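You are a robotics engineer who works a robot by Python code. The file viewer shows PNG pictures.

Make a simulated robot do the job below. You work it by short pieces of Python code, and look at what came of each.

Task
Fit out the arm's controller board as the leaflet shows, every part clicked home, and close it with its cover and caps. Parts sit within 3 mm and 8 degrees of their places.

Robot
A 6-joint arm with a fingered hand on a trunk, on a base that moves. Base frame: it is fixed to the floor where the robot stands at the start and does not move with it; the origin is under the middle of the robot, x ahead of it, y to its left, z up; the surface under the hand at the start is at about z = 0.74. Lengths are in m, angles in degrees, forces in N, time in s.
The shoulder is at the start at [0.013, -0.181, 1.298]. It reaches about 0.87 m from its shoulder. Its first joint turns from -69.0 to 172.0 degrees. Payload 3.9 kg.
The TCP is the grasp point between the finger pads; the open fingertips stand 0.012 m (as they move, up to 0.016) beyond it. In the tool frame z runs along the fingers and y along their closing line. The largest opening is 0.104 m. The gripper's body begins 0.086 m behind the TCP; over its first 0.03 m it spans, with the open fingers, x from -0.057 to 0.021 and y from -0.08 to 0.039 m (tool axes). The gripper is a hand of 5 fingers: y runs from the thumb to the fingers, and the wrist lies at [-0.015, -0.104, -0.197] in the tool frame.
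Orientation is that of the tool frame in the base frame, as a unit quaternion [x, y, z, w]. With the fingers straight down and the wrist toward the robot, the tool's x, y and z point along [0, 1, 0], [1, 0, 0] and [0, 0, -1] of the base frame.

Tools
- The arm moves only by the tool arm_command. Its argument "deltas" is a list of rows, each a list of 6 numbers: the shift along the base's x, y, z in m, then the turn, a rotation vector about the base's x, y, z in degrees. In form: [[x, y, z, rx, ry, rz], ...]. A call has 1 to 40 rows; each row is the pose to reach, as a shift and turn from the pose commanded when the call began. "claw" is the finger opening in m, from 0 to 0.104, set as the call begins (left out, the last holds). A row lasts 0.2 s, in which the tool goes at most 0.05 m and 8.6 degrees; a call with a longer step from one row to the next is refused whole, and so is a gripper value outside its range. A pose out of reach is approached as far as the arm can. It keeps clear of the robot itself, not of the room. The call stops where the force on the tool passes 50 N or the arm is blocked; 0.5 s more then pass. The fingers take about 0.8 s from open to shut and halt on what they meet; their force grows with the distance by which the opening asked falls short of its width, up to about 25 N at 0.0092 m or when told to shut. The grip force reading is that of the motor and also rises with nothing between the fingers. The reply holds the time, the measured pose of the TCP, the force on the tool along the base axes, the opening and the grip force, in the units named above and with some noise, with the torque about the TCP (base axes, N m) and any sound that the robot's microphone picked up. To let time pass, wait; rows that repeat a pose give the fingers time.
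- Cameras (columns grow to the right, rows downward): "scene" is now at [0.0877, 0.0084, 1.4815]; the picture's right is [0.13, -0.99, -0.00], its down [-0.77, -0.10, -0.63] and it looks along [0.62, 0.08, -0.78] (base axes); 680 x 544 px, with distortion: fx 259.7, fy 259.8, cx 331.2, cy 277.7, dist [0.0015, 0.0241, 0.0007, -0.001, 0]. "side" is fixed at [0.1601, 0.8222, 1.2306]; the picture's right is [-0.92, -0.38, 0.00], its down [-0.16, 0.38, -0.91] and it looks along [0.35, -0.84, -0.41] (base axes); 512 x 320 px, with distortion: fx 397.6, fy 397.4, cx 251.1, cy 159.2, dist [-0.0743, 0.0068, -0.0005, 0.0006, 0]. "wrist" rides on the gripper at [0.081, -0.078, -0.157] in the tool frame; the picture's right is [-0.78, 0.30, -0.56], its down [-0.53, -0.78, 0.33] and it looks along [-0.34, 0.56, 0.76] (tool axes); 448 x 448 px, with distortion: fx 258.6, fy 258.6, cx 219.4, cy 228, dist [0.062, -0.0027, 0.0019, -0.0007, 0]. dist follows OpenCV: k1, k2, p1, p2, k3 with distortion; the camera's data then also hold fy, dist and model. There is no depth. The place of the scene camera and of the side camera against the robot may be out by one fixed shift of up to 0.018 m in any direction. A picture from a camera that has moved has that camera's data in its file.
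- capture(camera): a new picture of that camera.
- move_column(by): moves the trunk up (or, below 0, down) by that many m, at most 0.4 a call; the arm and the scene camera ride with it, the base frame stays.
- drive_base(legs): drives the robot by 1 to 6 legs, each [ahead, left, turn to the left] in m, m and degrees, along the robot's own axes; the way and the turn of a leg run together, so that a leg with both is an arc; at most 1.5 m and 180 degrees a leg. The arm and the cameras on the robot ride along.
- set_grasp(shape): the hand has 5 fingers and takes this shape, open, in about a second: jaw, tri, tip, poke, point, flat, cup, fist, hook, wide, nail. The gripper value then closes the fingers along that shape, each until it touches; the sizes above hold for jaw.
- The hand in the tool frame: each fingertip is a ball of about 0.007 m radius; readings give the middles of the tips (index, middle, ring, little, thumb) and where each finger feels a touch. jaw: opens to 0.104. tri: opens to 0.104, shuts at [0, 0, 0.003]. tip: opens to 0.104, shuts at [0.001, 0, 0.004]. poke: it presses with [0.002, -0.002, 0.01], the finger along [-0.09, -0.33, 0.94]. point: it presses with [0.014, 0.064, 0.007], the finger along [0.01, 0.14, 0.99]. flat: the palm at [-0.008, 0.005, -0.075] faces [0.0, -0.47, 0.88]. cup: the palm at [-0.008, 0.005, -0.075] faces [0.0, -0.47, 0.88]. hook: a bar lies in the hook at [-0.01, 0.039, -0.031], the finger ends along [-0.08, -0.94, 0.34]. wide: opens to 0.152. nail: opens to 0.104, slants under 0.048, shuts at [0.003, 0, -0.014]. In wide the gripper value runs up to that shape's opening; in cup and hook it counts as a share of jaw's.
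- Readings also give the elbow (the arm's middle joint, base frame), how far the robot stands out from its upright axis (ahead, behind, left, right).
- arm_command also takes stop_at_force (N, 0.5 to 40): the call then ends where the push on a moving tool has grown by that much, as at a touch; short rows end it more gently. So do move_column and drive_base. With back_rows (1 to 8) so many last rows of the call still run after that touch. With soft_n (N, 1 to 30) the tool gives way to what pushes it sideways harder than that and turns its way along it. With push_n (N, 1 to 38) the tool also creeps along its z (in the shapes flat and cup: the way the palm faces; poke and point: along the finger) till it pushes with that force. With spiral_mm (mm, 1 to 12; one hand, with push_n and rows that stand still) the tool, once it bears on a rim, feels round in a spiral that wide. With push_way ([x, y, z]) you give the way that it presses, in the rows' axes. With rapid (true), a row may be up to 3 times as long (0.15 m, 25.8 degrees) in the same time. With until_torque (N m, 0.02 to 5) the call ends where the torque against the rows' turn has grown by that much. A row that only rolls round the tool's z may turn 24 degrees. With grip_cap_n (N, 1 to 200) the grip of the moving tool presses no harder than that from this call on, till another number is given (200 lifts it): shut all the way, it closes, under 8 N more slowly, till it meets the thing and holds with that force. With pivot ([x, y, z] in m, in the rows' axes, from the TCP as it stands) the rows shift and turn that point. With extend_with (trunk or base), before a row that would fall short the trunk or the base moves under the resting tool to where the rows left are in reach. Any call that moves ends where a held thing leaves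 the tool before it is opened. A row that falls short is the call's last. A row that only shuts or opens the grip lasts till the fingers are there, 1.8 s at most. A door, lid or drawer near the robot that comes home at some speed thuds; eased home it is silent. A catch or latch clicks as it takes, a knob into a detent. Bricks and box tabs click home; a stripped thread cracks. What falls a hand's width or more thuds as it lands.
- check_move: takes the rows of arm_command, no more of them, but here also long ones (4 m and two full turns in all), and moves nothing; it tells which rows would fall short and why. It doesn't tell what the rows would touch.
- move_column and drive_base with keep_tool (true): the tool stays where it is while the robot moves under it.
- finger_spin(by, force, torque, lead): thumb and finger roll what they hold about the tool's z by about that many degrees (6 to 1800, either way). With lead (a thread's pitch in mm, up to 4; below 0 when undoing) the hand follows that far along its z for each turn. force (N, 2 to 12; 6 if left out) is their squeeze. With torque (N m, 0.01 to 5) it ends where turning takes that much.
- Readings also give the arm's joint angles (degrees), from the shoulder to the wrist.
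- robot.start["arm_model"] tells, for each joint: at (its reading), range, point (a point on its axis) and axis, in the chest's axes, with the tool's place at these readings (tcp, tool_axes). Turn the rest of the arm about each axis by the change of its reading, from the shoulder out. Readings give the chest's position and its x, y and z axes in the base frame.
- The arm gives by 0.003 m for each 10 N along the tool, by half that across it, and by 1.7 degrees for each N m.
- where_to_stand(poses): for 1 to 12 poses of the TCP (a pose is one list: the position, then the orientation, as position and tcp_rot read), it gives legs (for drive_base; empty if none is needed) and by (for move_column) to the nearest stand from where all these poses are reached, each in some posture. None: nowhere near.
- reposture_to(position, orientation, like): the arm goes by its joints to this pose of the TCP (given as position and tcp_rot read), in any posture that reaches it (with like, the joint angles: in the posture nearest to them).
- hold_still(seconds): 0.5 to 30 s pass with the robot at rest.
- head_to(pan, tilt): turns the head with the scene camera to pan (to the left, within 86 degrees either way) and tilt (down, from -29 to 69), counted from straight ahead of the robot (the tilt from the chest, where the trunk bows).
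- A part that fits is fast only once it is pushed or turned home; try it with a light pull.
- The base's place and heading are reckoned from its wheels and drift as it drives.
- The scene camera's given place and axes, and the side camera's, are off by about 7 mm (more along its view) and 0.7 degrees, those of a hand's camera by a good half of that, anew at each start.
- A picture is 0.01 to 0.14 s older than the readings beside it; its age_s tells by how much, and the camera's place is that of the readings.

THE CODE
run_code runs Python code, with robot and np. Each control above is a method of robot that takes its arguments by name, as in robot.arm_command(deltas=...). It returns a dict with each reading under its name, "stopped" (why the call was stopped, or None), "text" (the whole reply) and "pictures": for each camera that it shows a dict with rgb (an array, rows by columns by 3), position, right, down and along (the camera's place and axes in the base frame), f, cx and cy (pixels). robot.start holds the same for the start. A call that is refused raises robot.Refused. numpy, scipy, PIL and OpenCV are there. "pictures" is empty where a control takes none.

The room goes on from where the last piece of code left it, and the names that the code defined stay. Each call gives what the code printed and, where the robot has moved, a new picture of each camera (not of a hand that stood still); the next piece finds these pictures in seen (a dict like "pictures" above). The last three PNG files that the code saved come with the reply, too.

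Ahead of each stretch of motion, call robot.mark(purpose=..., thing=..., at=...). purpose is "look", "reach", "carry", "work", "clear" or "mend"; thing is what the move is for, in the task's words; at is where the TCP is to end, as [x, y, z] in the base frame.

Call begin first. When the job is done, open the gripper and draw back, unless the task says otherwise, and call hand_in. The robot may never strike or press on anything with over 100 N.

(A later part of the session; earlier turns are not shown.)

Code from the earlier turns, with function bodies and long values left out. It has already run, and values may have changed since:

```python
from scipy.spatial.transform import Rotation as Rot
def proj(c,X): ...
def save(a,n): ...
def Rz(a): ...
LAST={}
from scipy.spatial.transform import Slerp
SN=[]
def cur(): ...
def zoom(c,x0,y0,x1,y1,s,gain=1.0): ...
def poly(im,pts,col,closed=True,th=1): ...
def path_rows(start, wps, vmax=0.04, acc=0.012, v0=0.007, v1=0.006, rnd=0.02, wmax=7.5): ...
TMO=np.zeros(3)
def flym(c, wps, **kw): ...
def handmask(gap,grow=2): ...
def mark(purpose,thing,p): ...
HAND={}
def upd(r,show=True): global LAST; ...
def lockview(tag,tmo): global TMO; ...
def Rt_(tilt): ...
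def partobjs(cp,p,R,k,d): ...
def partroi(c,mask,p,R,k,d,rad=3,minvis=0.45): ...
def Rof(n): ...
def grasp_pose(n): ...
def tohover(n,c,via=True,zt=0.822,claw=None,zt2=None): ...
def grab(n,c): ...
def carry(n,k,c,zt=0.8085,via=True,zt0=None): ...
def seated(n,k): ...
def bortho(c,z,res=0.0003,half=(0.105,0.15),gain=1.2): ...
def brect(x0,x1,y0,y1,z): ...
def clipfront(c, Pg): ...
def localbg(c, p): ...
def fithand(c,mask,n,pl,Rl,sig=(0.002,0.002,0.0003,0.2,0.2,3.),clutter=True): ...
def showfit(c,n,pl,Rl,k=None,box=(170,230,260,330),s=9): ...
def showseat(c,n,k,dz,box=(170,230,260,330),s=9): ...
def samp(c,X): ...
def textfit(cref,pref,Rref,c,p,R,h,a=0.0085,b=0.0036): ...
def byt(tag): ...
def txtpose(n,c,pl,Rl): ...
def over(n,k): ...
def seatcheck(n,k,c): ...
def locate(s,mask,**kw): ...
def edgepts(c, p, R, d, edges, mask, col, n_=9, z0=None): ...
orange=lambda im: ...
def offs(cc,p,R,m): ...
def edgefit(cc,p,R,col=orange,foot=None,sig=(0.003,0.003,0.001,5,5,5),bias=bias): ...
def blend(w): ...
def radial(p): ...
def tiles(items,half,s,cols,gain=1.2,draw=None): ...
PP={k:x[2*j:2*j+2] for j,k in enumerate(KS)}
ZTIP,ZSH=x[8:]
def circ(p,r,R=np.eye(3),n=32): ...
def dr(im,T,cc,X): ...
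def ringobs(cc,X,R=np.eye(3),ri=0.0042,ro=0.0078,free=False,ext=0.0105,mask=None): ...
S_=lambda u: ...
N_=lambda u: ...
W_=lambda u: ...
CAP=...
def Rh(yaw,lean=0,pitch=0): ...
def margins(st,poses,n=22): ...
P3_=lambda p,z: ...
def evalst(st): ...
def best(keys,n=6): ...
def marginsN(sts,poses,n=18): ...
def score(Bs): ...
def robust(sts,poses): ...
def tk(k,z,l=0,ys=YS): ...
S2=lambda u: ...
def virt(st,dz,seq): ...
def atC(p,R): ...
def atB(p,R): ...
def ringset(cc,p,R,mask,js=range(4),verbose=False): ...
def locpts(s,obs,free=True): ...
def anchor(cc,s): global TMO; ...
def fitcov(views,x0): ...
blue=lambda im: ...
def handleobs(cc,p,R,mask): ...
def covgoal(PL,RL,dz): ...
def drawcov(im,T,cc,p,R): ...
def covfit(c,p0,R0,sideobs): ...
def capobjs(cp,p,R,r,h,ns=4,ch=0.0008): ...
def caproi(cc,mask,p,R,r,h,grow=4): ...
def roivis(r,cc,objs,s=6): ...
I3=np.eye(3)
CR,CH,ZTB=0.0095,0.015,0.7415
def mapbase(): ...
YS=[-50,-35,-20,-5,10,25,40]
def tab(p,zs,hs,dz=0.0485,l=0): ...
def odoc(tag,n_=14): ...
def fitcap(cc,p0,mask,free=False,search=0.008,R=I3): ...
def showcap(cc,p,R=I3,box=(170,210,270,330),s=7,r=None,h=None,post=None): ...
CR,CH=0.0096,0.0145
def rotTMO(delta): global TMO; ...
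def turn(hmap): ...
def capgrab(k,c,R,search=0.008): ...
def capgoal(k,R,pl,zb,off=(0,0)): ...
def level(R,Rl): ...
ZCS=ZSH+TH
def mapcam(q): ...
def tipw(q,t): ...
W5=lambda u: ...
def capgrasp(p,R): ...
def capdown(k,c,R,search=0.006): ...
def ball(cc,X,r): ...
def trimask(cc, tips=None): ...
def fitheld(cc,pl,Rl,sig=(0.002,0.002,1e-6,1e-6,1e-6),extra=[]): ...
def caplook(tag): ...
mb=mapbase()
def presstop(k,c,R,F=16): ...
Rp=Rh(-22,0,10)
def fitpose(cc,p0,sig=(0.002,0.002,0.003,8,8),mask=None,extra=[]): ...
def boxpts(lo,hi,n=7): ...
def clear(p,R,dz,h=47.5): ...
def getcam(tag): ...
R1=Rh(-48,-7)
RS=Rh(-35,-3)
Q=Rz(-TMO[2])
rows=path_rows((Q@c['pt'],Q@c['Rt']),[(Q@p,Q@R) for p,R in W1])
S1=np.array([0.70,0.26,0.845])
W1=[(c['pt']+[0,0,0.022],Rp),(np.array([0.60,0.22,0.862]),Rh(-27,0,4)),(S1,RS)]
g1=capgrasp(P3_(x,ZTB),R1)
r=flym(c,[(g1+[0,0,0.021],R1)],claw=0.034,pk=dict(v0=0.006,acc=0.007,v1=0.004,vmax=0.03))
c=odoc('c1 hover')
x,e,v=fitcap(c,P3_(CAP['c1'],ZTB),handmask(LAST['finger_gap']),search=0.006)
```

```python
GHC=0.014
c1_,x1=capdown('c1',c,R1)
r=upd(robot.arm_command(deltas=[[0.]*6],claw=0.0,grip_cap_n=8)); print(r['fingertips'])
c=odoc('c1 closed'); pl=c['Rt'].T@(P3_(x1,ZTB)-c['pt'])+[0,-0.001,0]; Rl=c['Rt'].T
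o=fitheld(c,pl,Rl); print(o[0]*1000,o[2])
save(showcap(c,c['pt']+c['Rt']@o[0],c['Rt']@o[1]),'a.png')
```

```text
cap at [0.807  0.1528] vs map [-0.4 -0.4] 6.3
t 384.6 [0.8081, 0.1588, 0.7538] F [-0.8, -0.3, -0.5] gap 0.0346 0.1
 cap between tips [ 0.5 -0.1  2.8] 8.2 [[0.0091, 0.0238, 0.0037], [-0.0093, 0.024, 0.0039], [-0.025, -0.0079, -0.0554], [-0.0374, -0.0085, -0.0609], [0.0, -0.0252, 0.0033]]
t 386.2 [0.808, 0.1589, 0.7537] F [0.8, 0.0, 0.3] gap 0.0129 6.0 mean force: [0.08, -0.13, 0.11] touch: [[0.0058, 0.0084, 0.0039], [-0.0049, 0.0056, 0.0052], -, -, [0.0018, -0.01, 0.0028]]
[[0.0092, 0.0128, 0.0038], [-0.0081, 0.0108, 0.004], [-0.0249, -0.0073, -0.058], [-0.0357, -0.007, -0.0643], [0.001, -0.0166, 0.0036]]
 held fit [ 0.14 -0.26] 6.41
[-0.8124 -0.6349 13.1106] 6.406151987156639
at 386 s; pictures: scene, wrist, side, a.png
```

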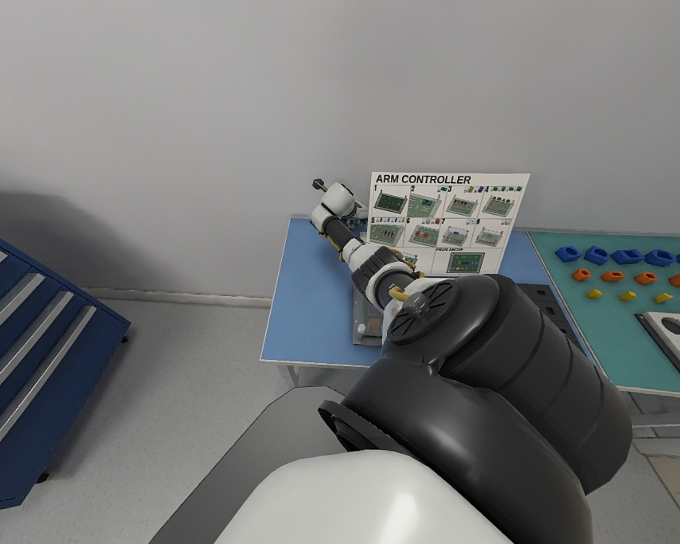

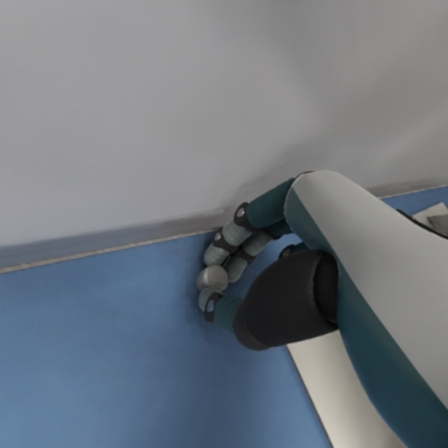

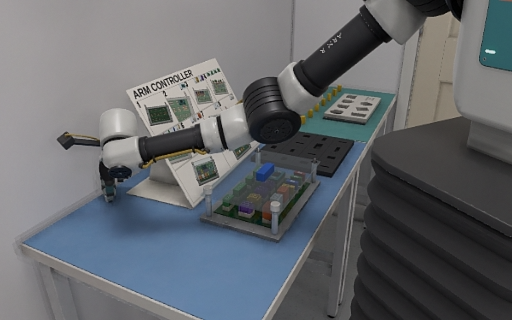

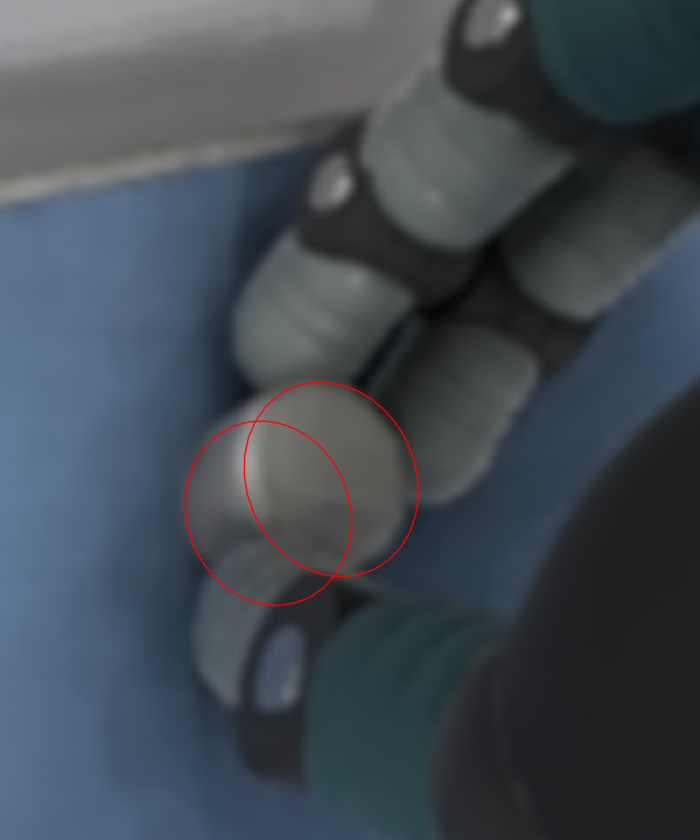

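```python
HAND['n']='c1'; HAND['pl']=o[0]; HAND['Rl']=o[1]; pl=o[0]
print(YS)
for nm in ('FR','NR'):
    print(nm,'lean -7'); tab(PP[nm],[0.818,0.86],[26,22,18,14,10,6],0.0435,-7)
print('FR poke pitch 10'); 
for h in (22,18,14,10): print(h,marginsN([(mb[0],mb[1],h,0.0435)],[(P3_(PP['FR'],z),Rh(y,-3,10)) for y in (-50,-42,-35,-25) for z in (0.81,0.86)],35).round())
for p in ([0.56,0.25,0.80],[0.58,0.25,0.80],[0.58,0.23,0.81]):
    print(p,[ (y,clear(np.array(p),Rh(y,-7),-0.0565)['m'],clear(np.array(p)+[0,0,0.1],Rh(y,-7),0.0435)['m']) for y in (-35,-25,-15,-5)])
```

```text
[-50, -35, -20, -5, 10, 25, 40]
FR lean -7
   h 26  30  20   6   .   .   0  18
   h 22  42  35  25  11   3   8  26
   h 18  45  40  30  22  18  23  37
   h 14  46  42  34  29  29  34  46
   h 10  46  43  37  34  35  42  50
   h 6  41  44  39  38  40  47  44
NR lean -7
   h 26   .   .   .   .   .   .   .
   h 22   4   .   .   .   .   .   .
   h 18  15   1   .   .   .   .   .
   h 14  24  15   1   .   .   .   .
   h 10  26  25  18  12  -2  -9   1
   h 6  27  27  27  22  14  11  22
FR poke pitch 10
22 [[50. 46. 44. 42. 38. 38. 28. 33.]]
18 [[50. 47. 43. 47. 37. 45. 29. 36.]]
14 [[45. 48. 42. 49. 37. 45. 29. 37.]]
10 [[41. 44. 41. 47. 36. 45. 30. 38.]]
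[0.56, 0.25, 0.8] [(-35, 22, 22), (-25, 28, 28), (-15, 28, 28), (-5, 27, 27)]
[0.58, 0.25, 0.8] [(-35, 23, 23), (-25, 29, 29), (-15, 31, 31), (-5, 30, 30)]
[0.58, 0.23, 0.81] [(-35, 22, 22), (-25, 29, 29), (-15, 28, 28), (-5, 27, 27)]
at 386 s; pictures: none, as the robot has not moved
```

```python
RN=level(Rh(-38,-7),o[1]); mark('carry','cap',capgoal('FR',RN,pl,ZCS))
r=flym(c,[(c['pt']+[-0.002,0.002,0.025],R1),(np.array([0.70,0.255,0.79]),Rh(-32,-7)),(np.array([0.57,0.25,0.79]),Rh(-12,-7))],pk=dict(v0=0.005,acc=0.007,vmax=0.035,v1=0.006,rnd=0.04))
print(r['fingertips'])
assert r['finger_gap']>0.007
r=upd(robot.move_column(by=0.10)); print(r['trunk travel left (down, up)'])
assert r['finger_gap']>0.007
r=turn(22.)
s,c=caplook('c1 turned'); anchor(c,s); print(mapbase())
o=fitheld(c,pl,HAND['Rl']); print(o[0]*1000)
save(showcap(c,c['pt']+c['Rt']@o[0],c['Rt']@o[1]),'a.png')
```

```text
t 389.8 [0.5692, 0.2534, 0.7907] F [-0.4, -0.1, 0.8] gap 0.0128 5.4 touch: [[0.0071, 0.0073, 0.0043], [-0.0049, 0.0075, 0.0041], -, -, [0.0003, -0.0098, 0.0028]]
[[0.0092, 0.0128, 0.0038], [-0.0092, 0.0104, 0.0039], [-0.0253, -0.0043, -0.0654], [-0.0374, -0.0063, -0.0709], [0.0001, -0.0157, 0.0023]]
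t 391.6 [0.5687, 0.2547, 0.8895] F [-0.2, -0.2, 0.5] gap 0.0128 5.6 touch: [[0.0076, 0.0082, 0.0049], [-0.0051, 0.0067, 0.0039], -, -, [0.0008, -0.0099, 0.003]]
[-0.444, 0.013]
t 393.2 [0.5127, 0.0266, 0.8903] F [-0.3, 0.4, 0.1] gap 0.0127 5.5 touch: [[0.0062, 0.0079, 0.0043], [-0.0052, 0.0072, 0.0038], -, -, [0.0008, -0.0098, 0.0022]]
 base (map) [ 0.023  0.273 22.036]
 loc c1 turned tcp [0.5065 0.0167 0.8913] rot [  6.29  -2.57 -31.71] corr [0.7 1.8 0.2] [-0.06  0.1   0.14] nL 88 eL 0.06 nS 0 eS None
 TMO [-0.0068  0.0035 -1.4254]
[ 0.0236  0.2733 22.1746]
 held fit [0.77 0.36] 5.57
[-0.0685 -0.2447 13.1986]
at 393 s; pictures: scene, wrist, side, a.png
```

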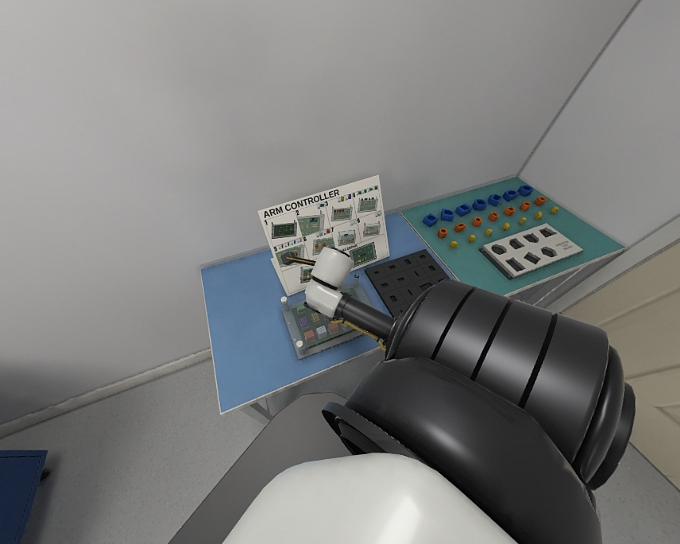

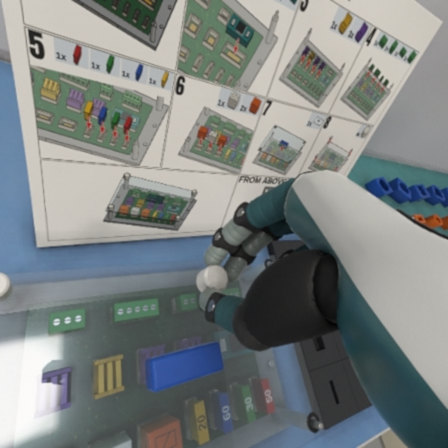

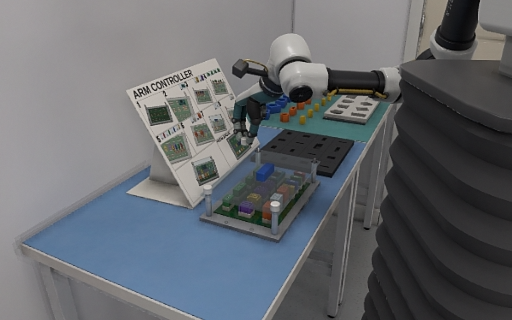

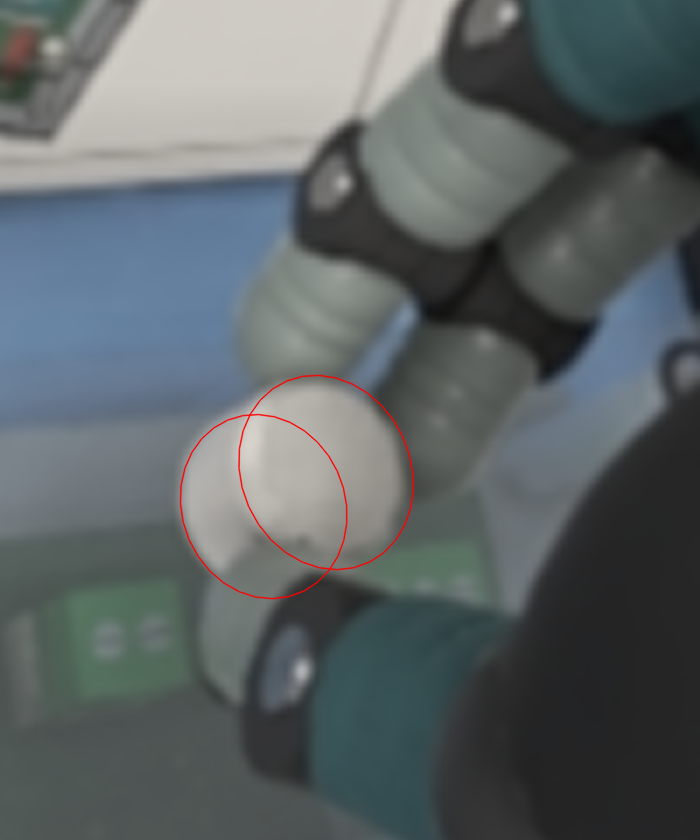

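```python
o2=fitheld(c,o[0],HAND['Rl'],sig=(0.002,0.002,1e-6,5,5)); print(o2[0]*1000,c['Rt']@o2[1][:,2])
pl=np.array([-0.0001,-0.0003,0.0132]); RN=level(Rh(-38,-7),HAND['Rl'])
g=capgoal('FR',RN,pl,ZTIP+0.013); mark('carry','cap',capgoal('FR',RN,pl,ZCS))
r=flym(c,[(g+[0,0.004,0.018],RN),(g,RN)],pk=dict(v0=0.005,acc=0.007,vmax=0.03,v1=0.004)); print(r['fingertips'])
s,c=caplook('FR over'); anchor(c,s)
o=fitheld(c,pl,HAND['Rl']); pb=c['pt']+c['Rt']@o[0]; print('pl',o[0]*1000,'cap bottom',pb,'off',(pb[:2]-PP['FR'])*1000,(pb[2]-ZTIP)*1000)
save(showcap(c,pb,c['Rt']@o[1],post=PP['FR'],box=(150,210,270,330),s=7),'a.png')
```

```text
held fit [-0.05 -0.11  2.58 -1.97] 5.34
[ 0.3263 -0.2178 13.2332] [-0.0312 -0.0407  0.9987]
t 395.2 [0.5297, -0.0974, 0.8426] F [-0.1, 0.4, -0.3] gap 0.0129 5.8 touch: [[0.0071, 0.008, 0.004], [-0.0049, 0.0069, 0.0037], -, -, [0.001, -0.0098, 0.0034]]
[[0.0099, 0.0127, 0.0036], [-0.0092, 0.0104, 0.0039], [-0.0253, -0.0043, -0.0654], [-0.0374, -0.0063, -0.0709], [0.0001, -0.0157, 0.0023]]
 loc FR over tcp [ 0.5186 -0.1075  0.8438] rot [  6.71  -2.56 -32.21] corr [-1.3 -0.8  0.5] [-0.14  0.05 -0.09] nL 51 eL 0.06 nS 0 eS None
 TMO [-0.008   0.0035 -1.5192]
 held fit [0.26 0.08] 6.93
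pl [ 0.1205 -0.1486 13.2271] cap bottom [ 0.5195 -0.106   0.8307] off [0.659  0.3589] 12.635101478389643
at 395 s; pictures: scene, wrist, side, a.png
```

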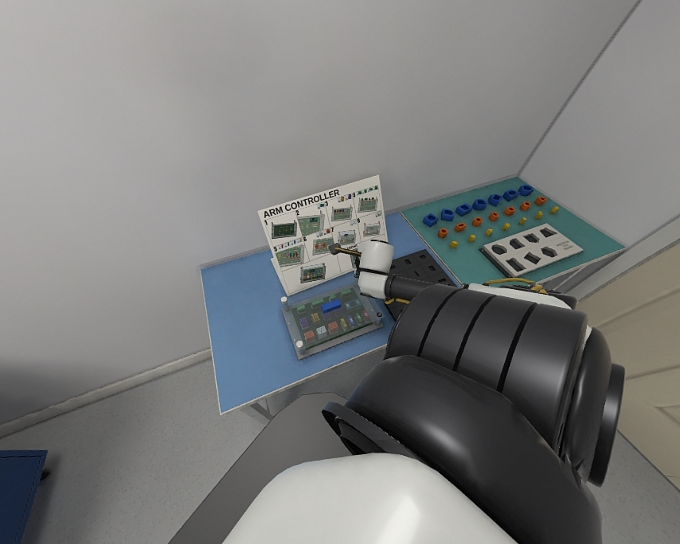

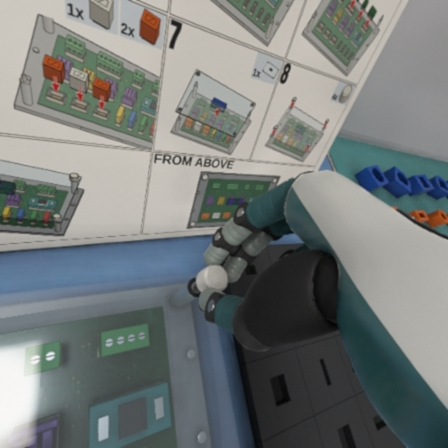

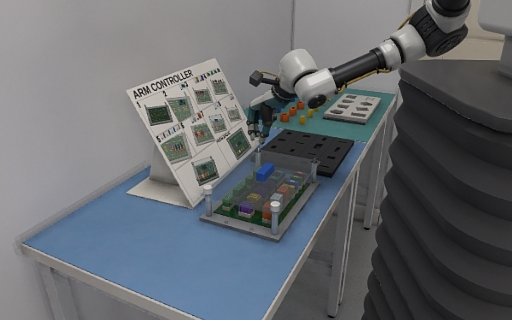

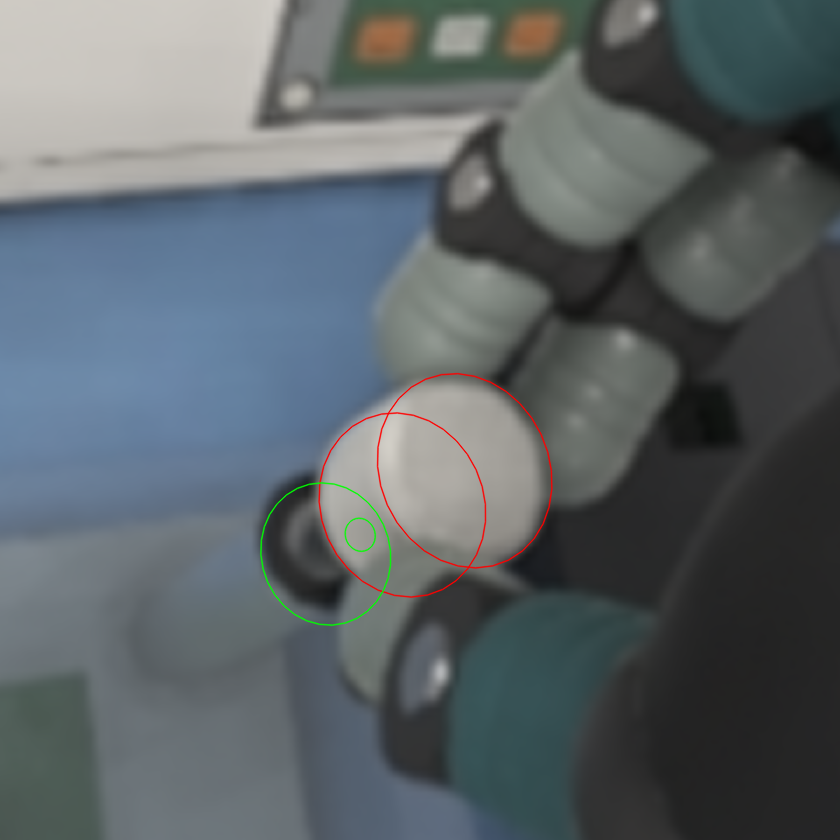

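```python
cT=[x for x in SN if x['tag']=='c1 turned'][-1]; cT=locate(cT,handmask(0.02,5),free=True,scene=False)
def ringview(cc,k,w=16,s=20,gain=1.6):
    u=proj(cc,P3_(PP[k],ZCS)[None])[0]; im,T=zoom(cc,int(u[0])-w,int(u[1])-w,int(u[0])+w,int(u[1])+w,s,gain)
    for r_,z in ((0.008,ZCS),(0.003,ZCS),(0.0018,ZTIP)): poly(im,T(proj(cc,circ(P3_(PP[k],z),r_))),(0,255,0))
    return im
save(np.hstack([ringview(c,'FR'),ringview(cT,'NR')]),'a.png')
print([ (i,x['tag']) for i,x in enumerate(SN)][70:100])
```

```text
loc c1 turned tcp [0.5065 0.0167 0.8913] rot [  6.29  -2.57 -31.71] corr [1.1 0.8 0.2] [-0.06  0.1   0.09] nL 88 eL 0.06 nS 0 eS None
[(70, 'relO2 closed'), (71, 'relO2 over'), (72, 'relO2 pressed'), (73, 'relO2 load'), (74, 'relO2 eased'), (75, 'relW hover'), (76, 'relW closed'), (77, 'relW over'), (78, 'relW pressed'), (79, 'relO1 hover'), (80, 'relO1 closed'), (81, 'relO1 over'), (82, 'relO1 pressed'), (83, 'cov hover'), (84, 'cov hover2'), (85, 'cov at'), (86, 'cov hover3'), (87, 'cov closed'), (88, 'cov over'), (89, 'cov low'), (90, 'cov down'), (91, 'turned'), (92, 'c4 hover'), (93, 'c4 at'), (94, 'c4 at'), (95, 'c4 closed'), (96, 'lost'), (97, 'lost2'), (98, 'c2 high'), (99, 'c2 hover')]
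at 395 s; pictures: a.png
```

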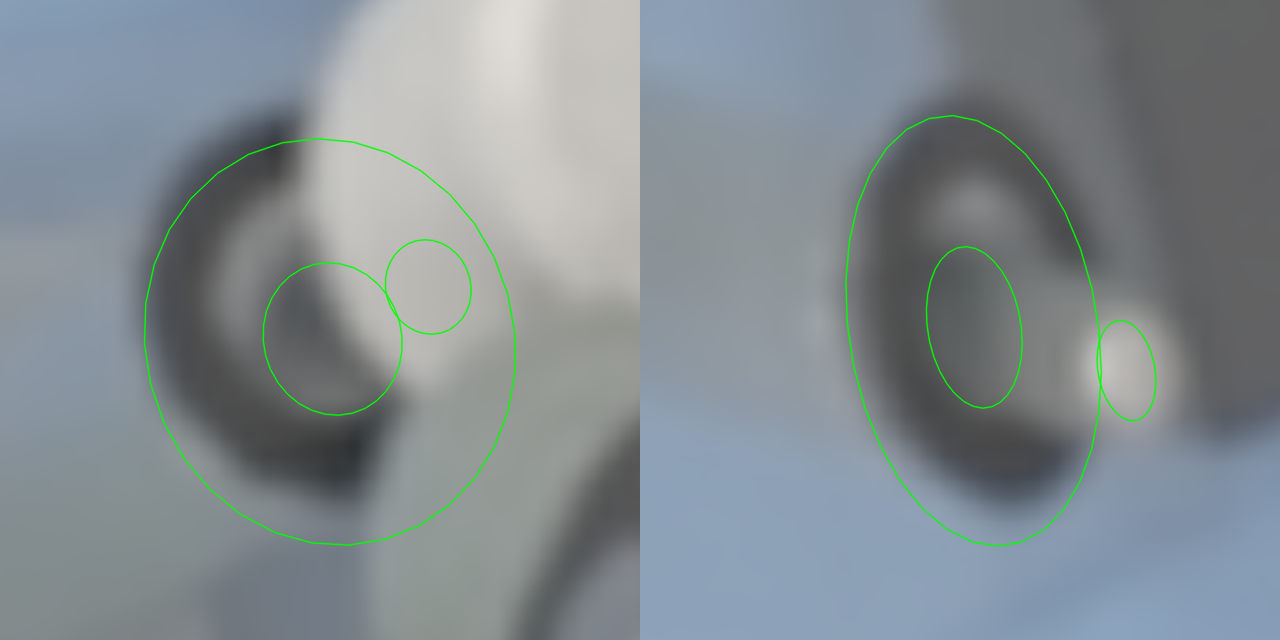

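```python
pl=np.array([0.0002,-0.0002,0.0132]); HAND['pl']=pl
g=capgoal('FR',RN,pl,ZCS+0.0003); mark('carry','cap',g)
r=flym(c,[(P3_(g,c['pt'][2]-0.005),RN),(g,RN)],pk=dict(v0=0.004,acc=0.001,v1=0.002,vmax=0.003,rnd=0.002),stop_at_force=7)
print(r['stopped'],r['fingertips'])
s,c=caplook('FR on'); anchor(c,s)
o=fitheld(c,pl,HAND['Rl'],sig=(0.0005,0.0005,0.003,1e-6,1e-6)); pb=c['pt']+c['Rt']@o[0]; print('pl',o[0]*1000,'cap bottom',pb,'off',(pb[:2]-PP['FR'])*1000,(pb[2]-ZCS)*1000)
save(showcap(c,pb,c['Rt']@o[1],post=PP['FR']),'a.png')
```

```text
t 397.3 [0.5276, -0.0974, 0.8222] F [1.1, -1.4, 1.8] gap 0.0122 5.8 touch: [[0.0077, 0.0083, 0.0044], [-0.0051, 0.0055, 0.0064], -, -, [0.0009, -0.0087, 0.0027]]
None [[0.0099, 0.0127, 0.0036], [-0.0092, 0.0104, 0.0039], [-0.0253, -0.0043, -0.0654], [-0.0374, -0.0063, -0.0709], [0.0005, -0.0149, 0.0026]]
 loc FR on tcp [ 0.5176 -0.1079  0.8226] rot [  6.13  -3.03 -32.17] corr [0.2 0.  0.2] [-0.15  0.02  0.05] nL 43 eL 0.05 nS 0 eS None
 TMO [-0.0079  0.0032 -1.4733]
 held fit [-0.02  0.5   2.05] 5.44
pl [ 0.8196 -0.5031 11.2093] cap bottom [ 0.5186 -0.106   0.8116] off [-0.2558  0.3688] 2.981079837958589
at 397 s; pictures: scene, wrist, side, a.png
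```

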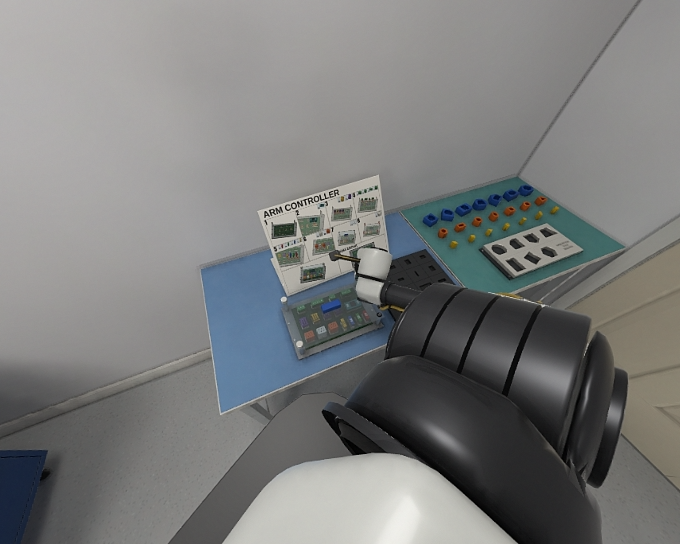

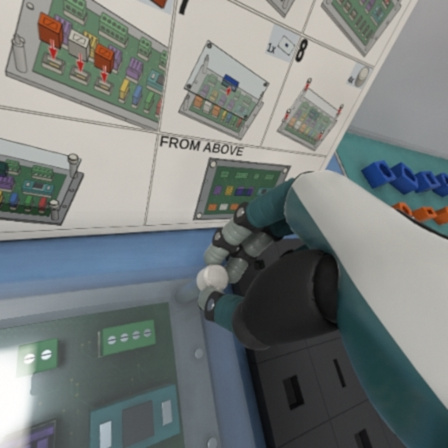

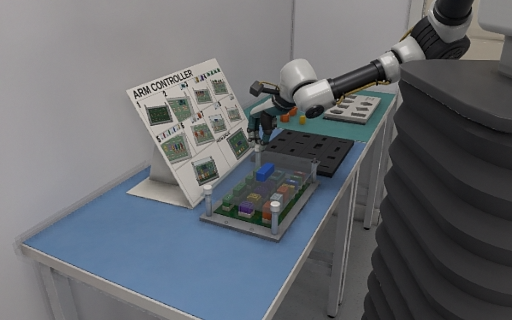

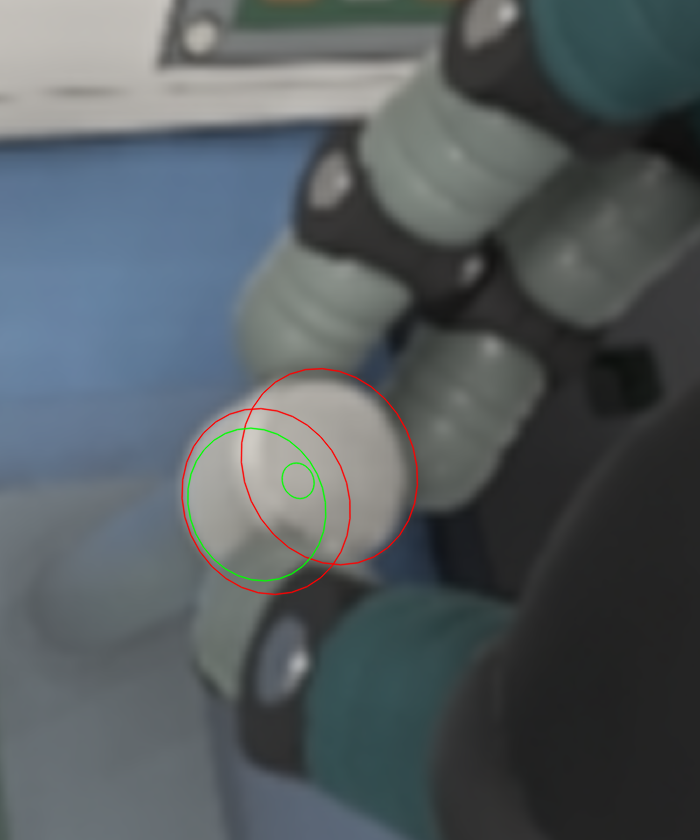

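```python
PK=np.array([0.0022,0.003,0.0034])
def pokecap(k,c,Rg,Rp,F=18):
    g=P3_(PP[k],ZCS+CH+0.007+0.016)-Rp@PK+Rp@[0,0.001,0]; mark('work','cap',g-[0,0,0.016])
    r=flym(c,[(c['pt']+[0,0,0.002],Rg),(c['pt']+[0,0,0.015],Rg),(g,Rp)],claw=0.024,pk=dict(v0=0.002,acc=0.004,v1=0.004,vmax=0.012,rnd=0.003,wmax=5))
    r=upd(robot.set_grasp(shape='poke'))
    s,c=caplook(k+' poke'); anchor(c,s)
    d=c['pt']+c['Rt']@r['fingertips'][0]-P3_(PP[k],ZCS+CH); print(' tip',np.round(d*1000,1))
    mk=np.zeros((448,448),np.uint8); mk[:,208:]=1
    (P2,Q2),v2=fitpose(c,P3_(PP[k],ZCS+0.001),sig=(0.0005,0.0005,0.003,8,8),mask=mk); print(' cap',np.round((P2-P3_(PP[k],ZCS))*1000,1),np.round(Q2[:,2],2))
    save(showcap(c,P2,Q2,post=PP[k],box=(150,220,260,340),s=7),'a.png')
    if np.linalg.norm(P2[:2]-PP[k])>0.003 or Q2[2,2]<0.97 or P2[2]>ZCS+0.006: raise RuntimeError('cap not right')
    sh=P3_((Rp@[0,0.0015,0]-d)[:2],0); g=c['pt']+sh+[0,0,-0.029]
    r=flym(c,[(c['pt']+sh+[0,0,-0.007],Rp),(g,Rp)],pk=dict(v0=0.004,acc=0.001,v1=0.002,vmax=0.0035,rnd=0.002),stop_at_force=F)
    s,c=caplook(k+' poked'); print(' tip',np.round((c['pt']+c['Rt']@r['fingertips'][0]-P3_(PP[k],ZCS+CH))*1000,1))
    save(showcap(c,P3_(PP[k],ZCS),I3,post=PP[k],box=(150,200,280,340),s=6),'b.png')
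    return s,c,r
Rp=Rh(-38,-4,10)
s,c,r=pokecap('FR',c,RN,Rp)
```

```text
t 398.9 [0.5256, -0.0959, 0.8481] F [0.2, -0.7, 0.4] gap 0.0228 0.1
t 400.5 [0.5255, -0.0958, 0.8482] F [-0.8, -0.7, 0.5] gap 0.0 0.1
 loc FR poke tcp [ 0.5157 -0.1071  0.8488] rot [  0.24 -10.62 -32.22] corr [ 0.7 -0.7  0.4] [-0.1   0.09  0.08] nL 58 eL 0.06 nS 0 eS None
 TMO [-0.0074  0.0017 -1.3889]
 tip [ 2.  -1.8 22.9]
 pose fit [ 0.23  0.77  3.42 -7.97  4.94] 8.97
 cap [-0.4 -0.2  4.5] [0.09 0.14 0.99]
t 402.9 [0.5262, -0.0963, 0.8296] F [0.0, -0.5, 3.0] gap 0.0 0.0 touch: [[0.0052, 0.0021, 0.0105], -, -, -, -] heard: snap stopped in row 9: the force on the tool changed by as much as was asked; the commanded pose now lies on the row's line, as far along as the tool got
 loc FR poked tcp [ 0.5171 -0.1064  0.8308] rot [  0.15 -11.43 -32.48] corr [0.2 0.4 0.3] [-0.07  0.09 -0.1 ] nL 53 eL 0.05 nS 0 eS None
 tip [-1.   2.7  5.7]
at 403 s; pictures: scene, wrist, side, a.png, b.png
```

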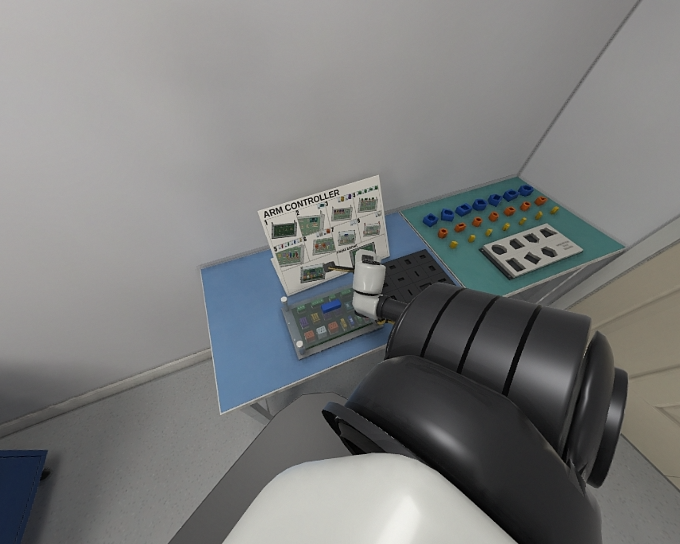

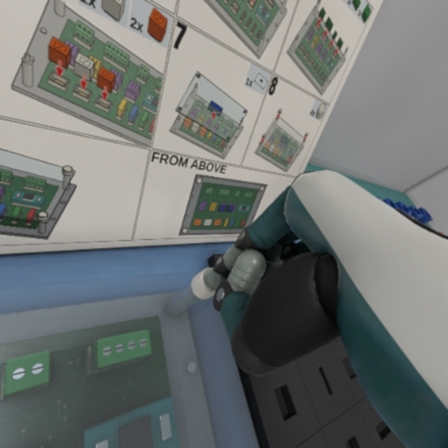

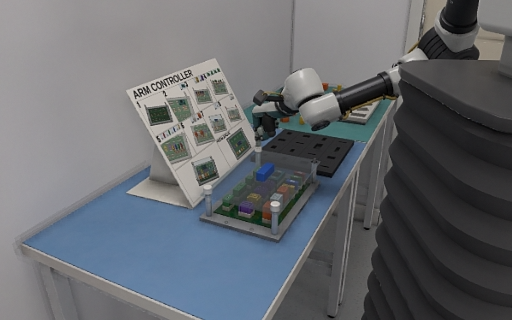

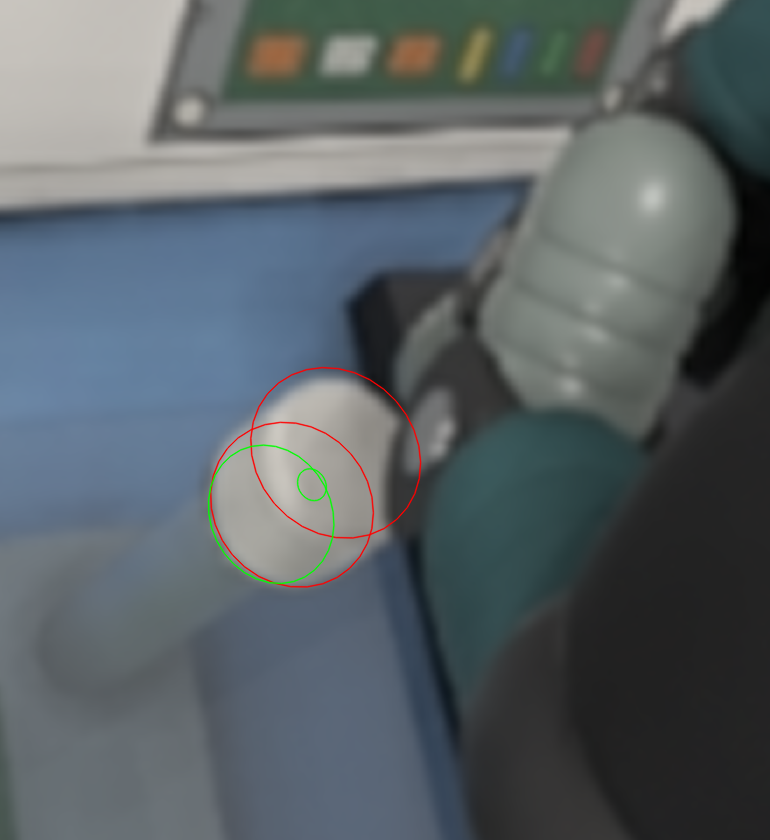

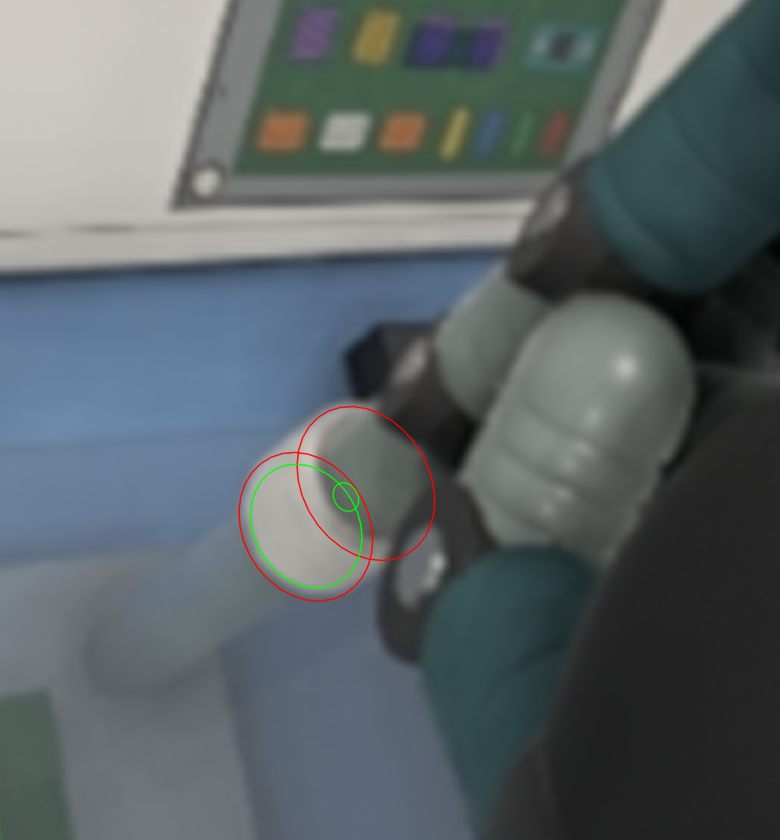

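```python
import time
anchor(c,s)
print(LAST['text'])
def wts(p,R):
    q=Rot.from_matrix(R).as_quat()
    r=robot.where_to_stand(poses=[[float(v) for v in list(p)+list(q)]]); return r
t0=time.time()
for z in (0.16,0.12,0.10,0.09,0.08,0.07):
    r=wts([-0.1,-0.2,z],Rh(0,0,-25)); print(z,r['text'][:300] if isinstance(r,dict) else r)
print(time.time()-t0)
```

```text
TMO [-0.0071  0.003  -1.4855]
t: 402.9
position: [0.5262, -0.0963, 0.8296]
tcp_rot: [0.89, 0.445, 0.075, 0.063]
force: [0.0, -0.5, 3.0]
wrist_torque: [-0.01, -0.04, -0.04]
finger_gap: 0.0
gripper_force: 0.0
shape: poke
fingertips: [[0.0025, -0.0015, 0.002], [-0.0094, -0.0036, -0.0469], [-0.0251, -0.0064, -0.0548], [-0.0372, -0.0087, -0.0612], [0.0065, -0.0035, -0.0414]]
touch: [[0.0052, 0.0021, 0.0105], -, -, -, -]
joint angles: [-25.3, 38.4, 0.0, 95.2, -15.3, -53.7, 92.5]
elbow: [0.1159, -0.113, 1.0941]
joints allow a turn about the tool's z of: [120.0, -50.0]
trunk travel left (down, up): [-0.442, 0.015]
robot x, y, heading: [0.0238, 0.2705, 23.6]
stands out: [0.338, 0.321, 0.293, 0.578]
chest position: [-0.0015, 0.2504, 1.3387]
chest axes: [[0.9157, 0.4018, -0.0001], [-0.4018, 0.9157, 0.0036], [0.0015, -0.0033, 1.0]]
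head pan, tilt: [-50.0, 54.1]
heard: snap
stopped in row 9: the force on the tool changed by as much as was asked; the commanded pose now lies on the row's line, as far along as the tool got
0.16 legs: [[-0.375, -0.075, 0.0]]
by: -0.4
0.12 legs: [[-0.375, -0.075, 0.0]]
by: -0.4
0.1 legs: [[-0.375, -0.075, 0.0]]
by: -0.4
0.09 legs: [[-0.375, -0.075, 0.0]]
by: -0.4
0.08 legs: [[-0.375, -0.075, 0.0]]
by: -0.4
0.07 legs: [[-0.45, -0.075, 0.0]]
by: -0.4
2.4490537643432617
at 403 s; pictures: scene, wrist, side
```

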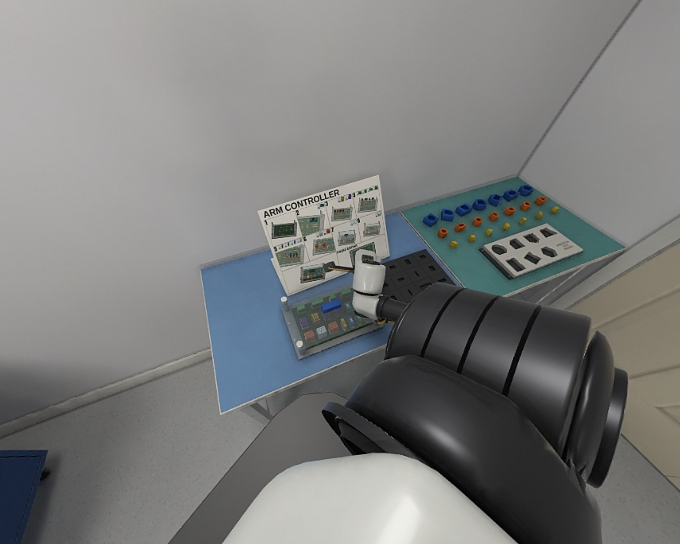

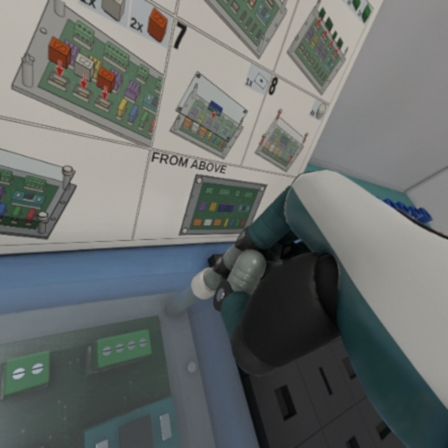

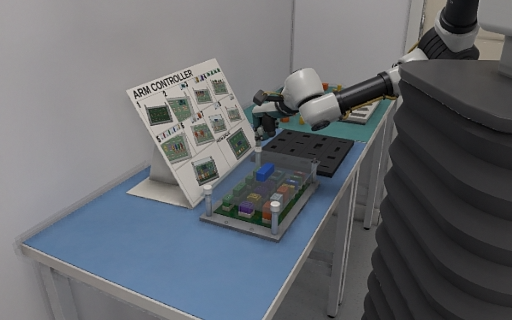

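```python
b0=np.array(LAST['robot x, y, heading']); RB=Rz(b0[2])
def rel(pb,Rb): return RB@np.array(pb,float)+[b0[0],b0[1],0],RB@Rb
t0=time.time(); RES=[]
for z in (0.065,0.055,0.045):
    for yaw in (0,-45,-90,45,90,180):
        for pit in (-20,-8):
            r=wts(*rel([0.1,-0.38,z],Rh(yaw,0,pit))); RES.append((z,yaw,pit,r['text'])); print(z,yaw,pit,r['text'].replace('\n',' ')[:100])
    if time.time()-t0>60: break
print(time.time()-t0)
```

```text
0.065 0 -20 legs: None by: None
0.065 0 -8 legs: None by: None
0.065 -45 -20 legs: None by: None
0.065 -45 -8 legs: None by: None
0.065 -90 -20 legs: None by: None
0.065 -90 -8 legs: None by: None
0.065 45 -20 legs: None by: None
0.065 45 -8 legs: None by: None
0.065 90 -20 legs: None by: None
0.065 90 -8 legs: None by: None
0.065 180 -20 legs: None by: None
0.065 180 -8 legs: None by: None
0.055 0 -20 legs: None by: None
0.055 0 -8 legs: None by: None
0.055 -45 -20 legs: None by: None
0.055 -45 -8 legs: None by: None
0.055 -90 -20 legs: None by: None
0.055 -90 -8 legs: None by: None
0.055 45 -20 legs: None by: None
0.055 45 -8 legs: None by: None
0.055 90 -20 legs: None by: None
0.055 90 -8 legs: None by: None
0.055 180 -20 legs: None by: None
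0.055 180 -8 legs: None by: None
0.045 0 -20 legs: None by: None
0.045 0 -8 legs: None by: None
0.045 -45 -20 legs: None by: None
0.045 -45 -8 legs: None by: None
0.045 -90 -20 legs: None by: None
0.045 -90 -8 legs: None by: None
0.045 45 -20 legs: None by: None
0.045 45 -8 legs: None by: None
0.045 90 -20 legs: None by: None
0.045 90 -8 legs: None by: None
0.045 180 -20 legs: None by: None
0.045 180 -8 legs: None by: None
14.672280550003052
at 403 s; pictures: scene, wrist, side
```

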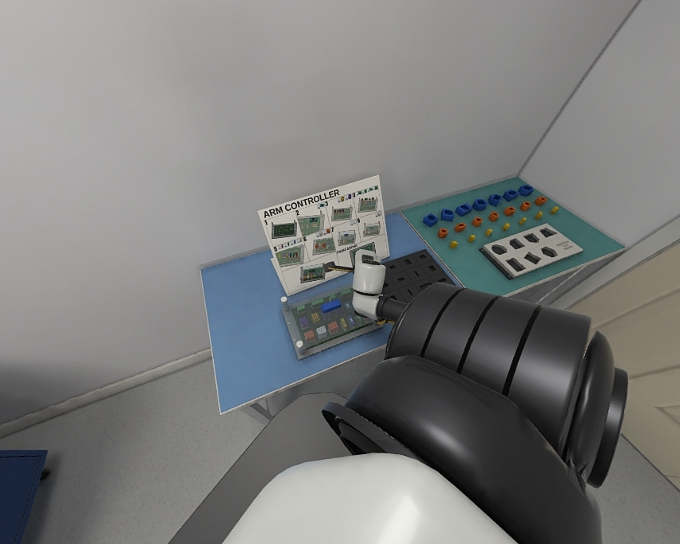

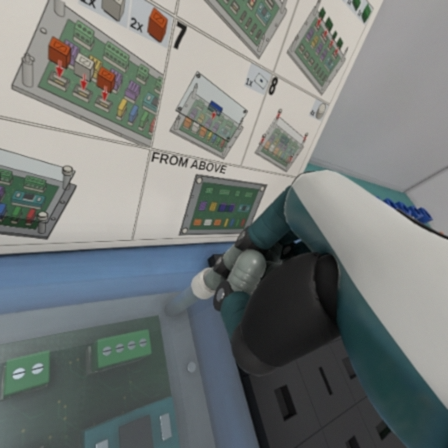

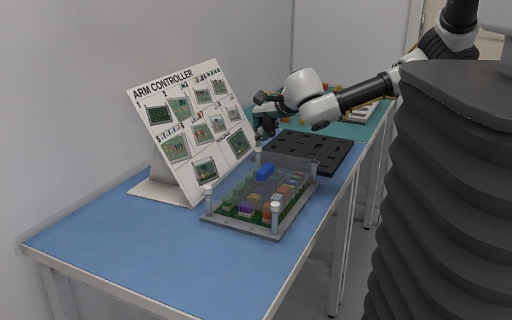

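```python
def chk(p,R):
    pc,Rc=cur(); d=list(map(float,np.r_[p-pc,np.degrees(Rot.from_matrix(R@Rc.T).as_rotvec())]))
    return robot.check_move(deltas=[d])['text']
t0=time.time()
for z in (0.15,0.10,0.07,0.05,0.03,0.015):
    print(z,chk(*rel([0.148,-0.307,z],Rh(-23.6,0,-25)))); print()
print(time.time()-t0)
print(robot.start['arm_model'])
```

```text
0.15 would fall short: row 1 (row 1: the arm is stretched; short by 0.45 m and 32.0 degrees; the last pose is in reach with the trunk moved by -0.35 m; with extend_with the robot looks for a place from which the rows are in reach)
fingertips at the last pose, as now bent (base frame): [[0.279, 0.053, 0.148], [0.297, 0.041, 0.194], [0.298, 0.025, 0.203], [0.299, 0.013, 0.209], [0.295, 0.056, 0.188]]

0.1 would fall short: row 1 (row 1: joint 6 at its end (1 is at the shoulder); short by 0.501 m and 33.0 degrees; the last pose is in reach with the trunk moved by -0.4 m; with extend_with the robot looks for a place from which the rows are in reach)
fingertips at the last pose, as now bent (base frame): [[0.279, 0.053, 0.098], [0.297, 0.041, 0.144], [0.298, 0.025, 0.153], [0.299, 0.013, 0.159], [0.295, 0.056, 0.138]]

0.07 would fall short: row 1 (row 1: joint 6 at its end (1 is at the shoulder); short by 0.532 m and 33.0 degrees; no clear posture reaches the last pose from here; with extend_with the robot looks for a place from which the rows are in reach)
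fingertips at the last pose, as now bent (base frame): [[0.279, 0.053, 0.068], [0.297, 0.041, 0.114], [0.298, 0.025, 0.123], [0.299, 0.013, 0.129], [0.295, 0.056, 0.108]]

0.05 would fall short: row 1 (row 1: the arm is stretched; short by 0.555 m and 34.0 degrees; no clear posture reaches the last pose from here; with extend_with the robot looks for a place from which the rows are in reach)
fingertips at the last pose, as now bent (base frame): [[0.279, 0.053, 0.048], [0.297, 0.041, 0.094], [0.298, 0.025, 0.103], [0.299, 0.013, 0.109], [0.295, 0.056, 0.088]]

0.03 would fall short: row 1 (row 1: joint 6 at its end (1 is at the shoulder); short by 0.573 m and 34.0 degrees; no clear posture reaches the last pose from here; with extend_with the robot looks for a place from which the rows are in reach)
fingertips at the last pose, as now bent (base frame): [[0.279, 0.053, 0.028], [0.297, 0.041, 0.074], [0.298, 0.025, 0.083], [0.299, 0.013, 0.089], [0.295, 0.056, 0.068]]

0.015 would fall short: row 1 (row 1: joint 6 at its end (1 is at the shoulder); short by 0.588 m and 35.0 degrees; no clear posture reaches the last pose from here; with extend_with the robot looks for a place from which the rows are in reach)
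fingertips at the last pose, as now bent (base frame): [[0.279, 0.053, 0.013], [0.297, 0.041, 0.059], [0.298, 0.025, 0.068], [0.299, 0.013, 0.074], [0.295, 0.056, 0.053]]

6.2644219398498535
{'at': [14.19, 7.97, 0.0, 111.66, 7.23, -88.11, 2.92], 'range': [[-66.0, 170.0], [-23.0, 147.0], [0.0, 0.0], [2.0, 144.0], [-164.0, 164.0], [-115.0, 115.0], [-172.0, 172.0]], 'point': [[0.0391, -0.1086, 0.0013], [0.0391, -0.1783, 0.0015], [0.0632, -0.1923, -0.0938], [0.1486, -0.2249, -0.3088], [0.2447, -0.2237, -0.2762], [0.4143, -0.2745, -0.154], [0.4478, -0.2747, -0.1976]], 'axis': [[0.0, -1.0, 0.0023], [-0.9693, -0.0005, -0.2458], [0.0, 0.0, 0.0], [-0.0341, -0.99, 0.1367], [0.8111, 0.0525, 0.5826], [0.0397, -0.9986, 0.0348], [0.61, -0.0034, -0.7924]], 'slides': [False, False, False, False, False, False, False], 'tcp': [0.5208, -0.2604, -0.3502], 'tool_axes': [[0.0007, 1.0, -0.0037], [0.9999, -0.0007, 0.0103], [0.0103, -0.0037, -0.9999]]}
at 403 s; pictures: scene, wrist, side
```

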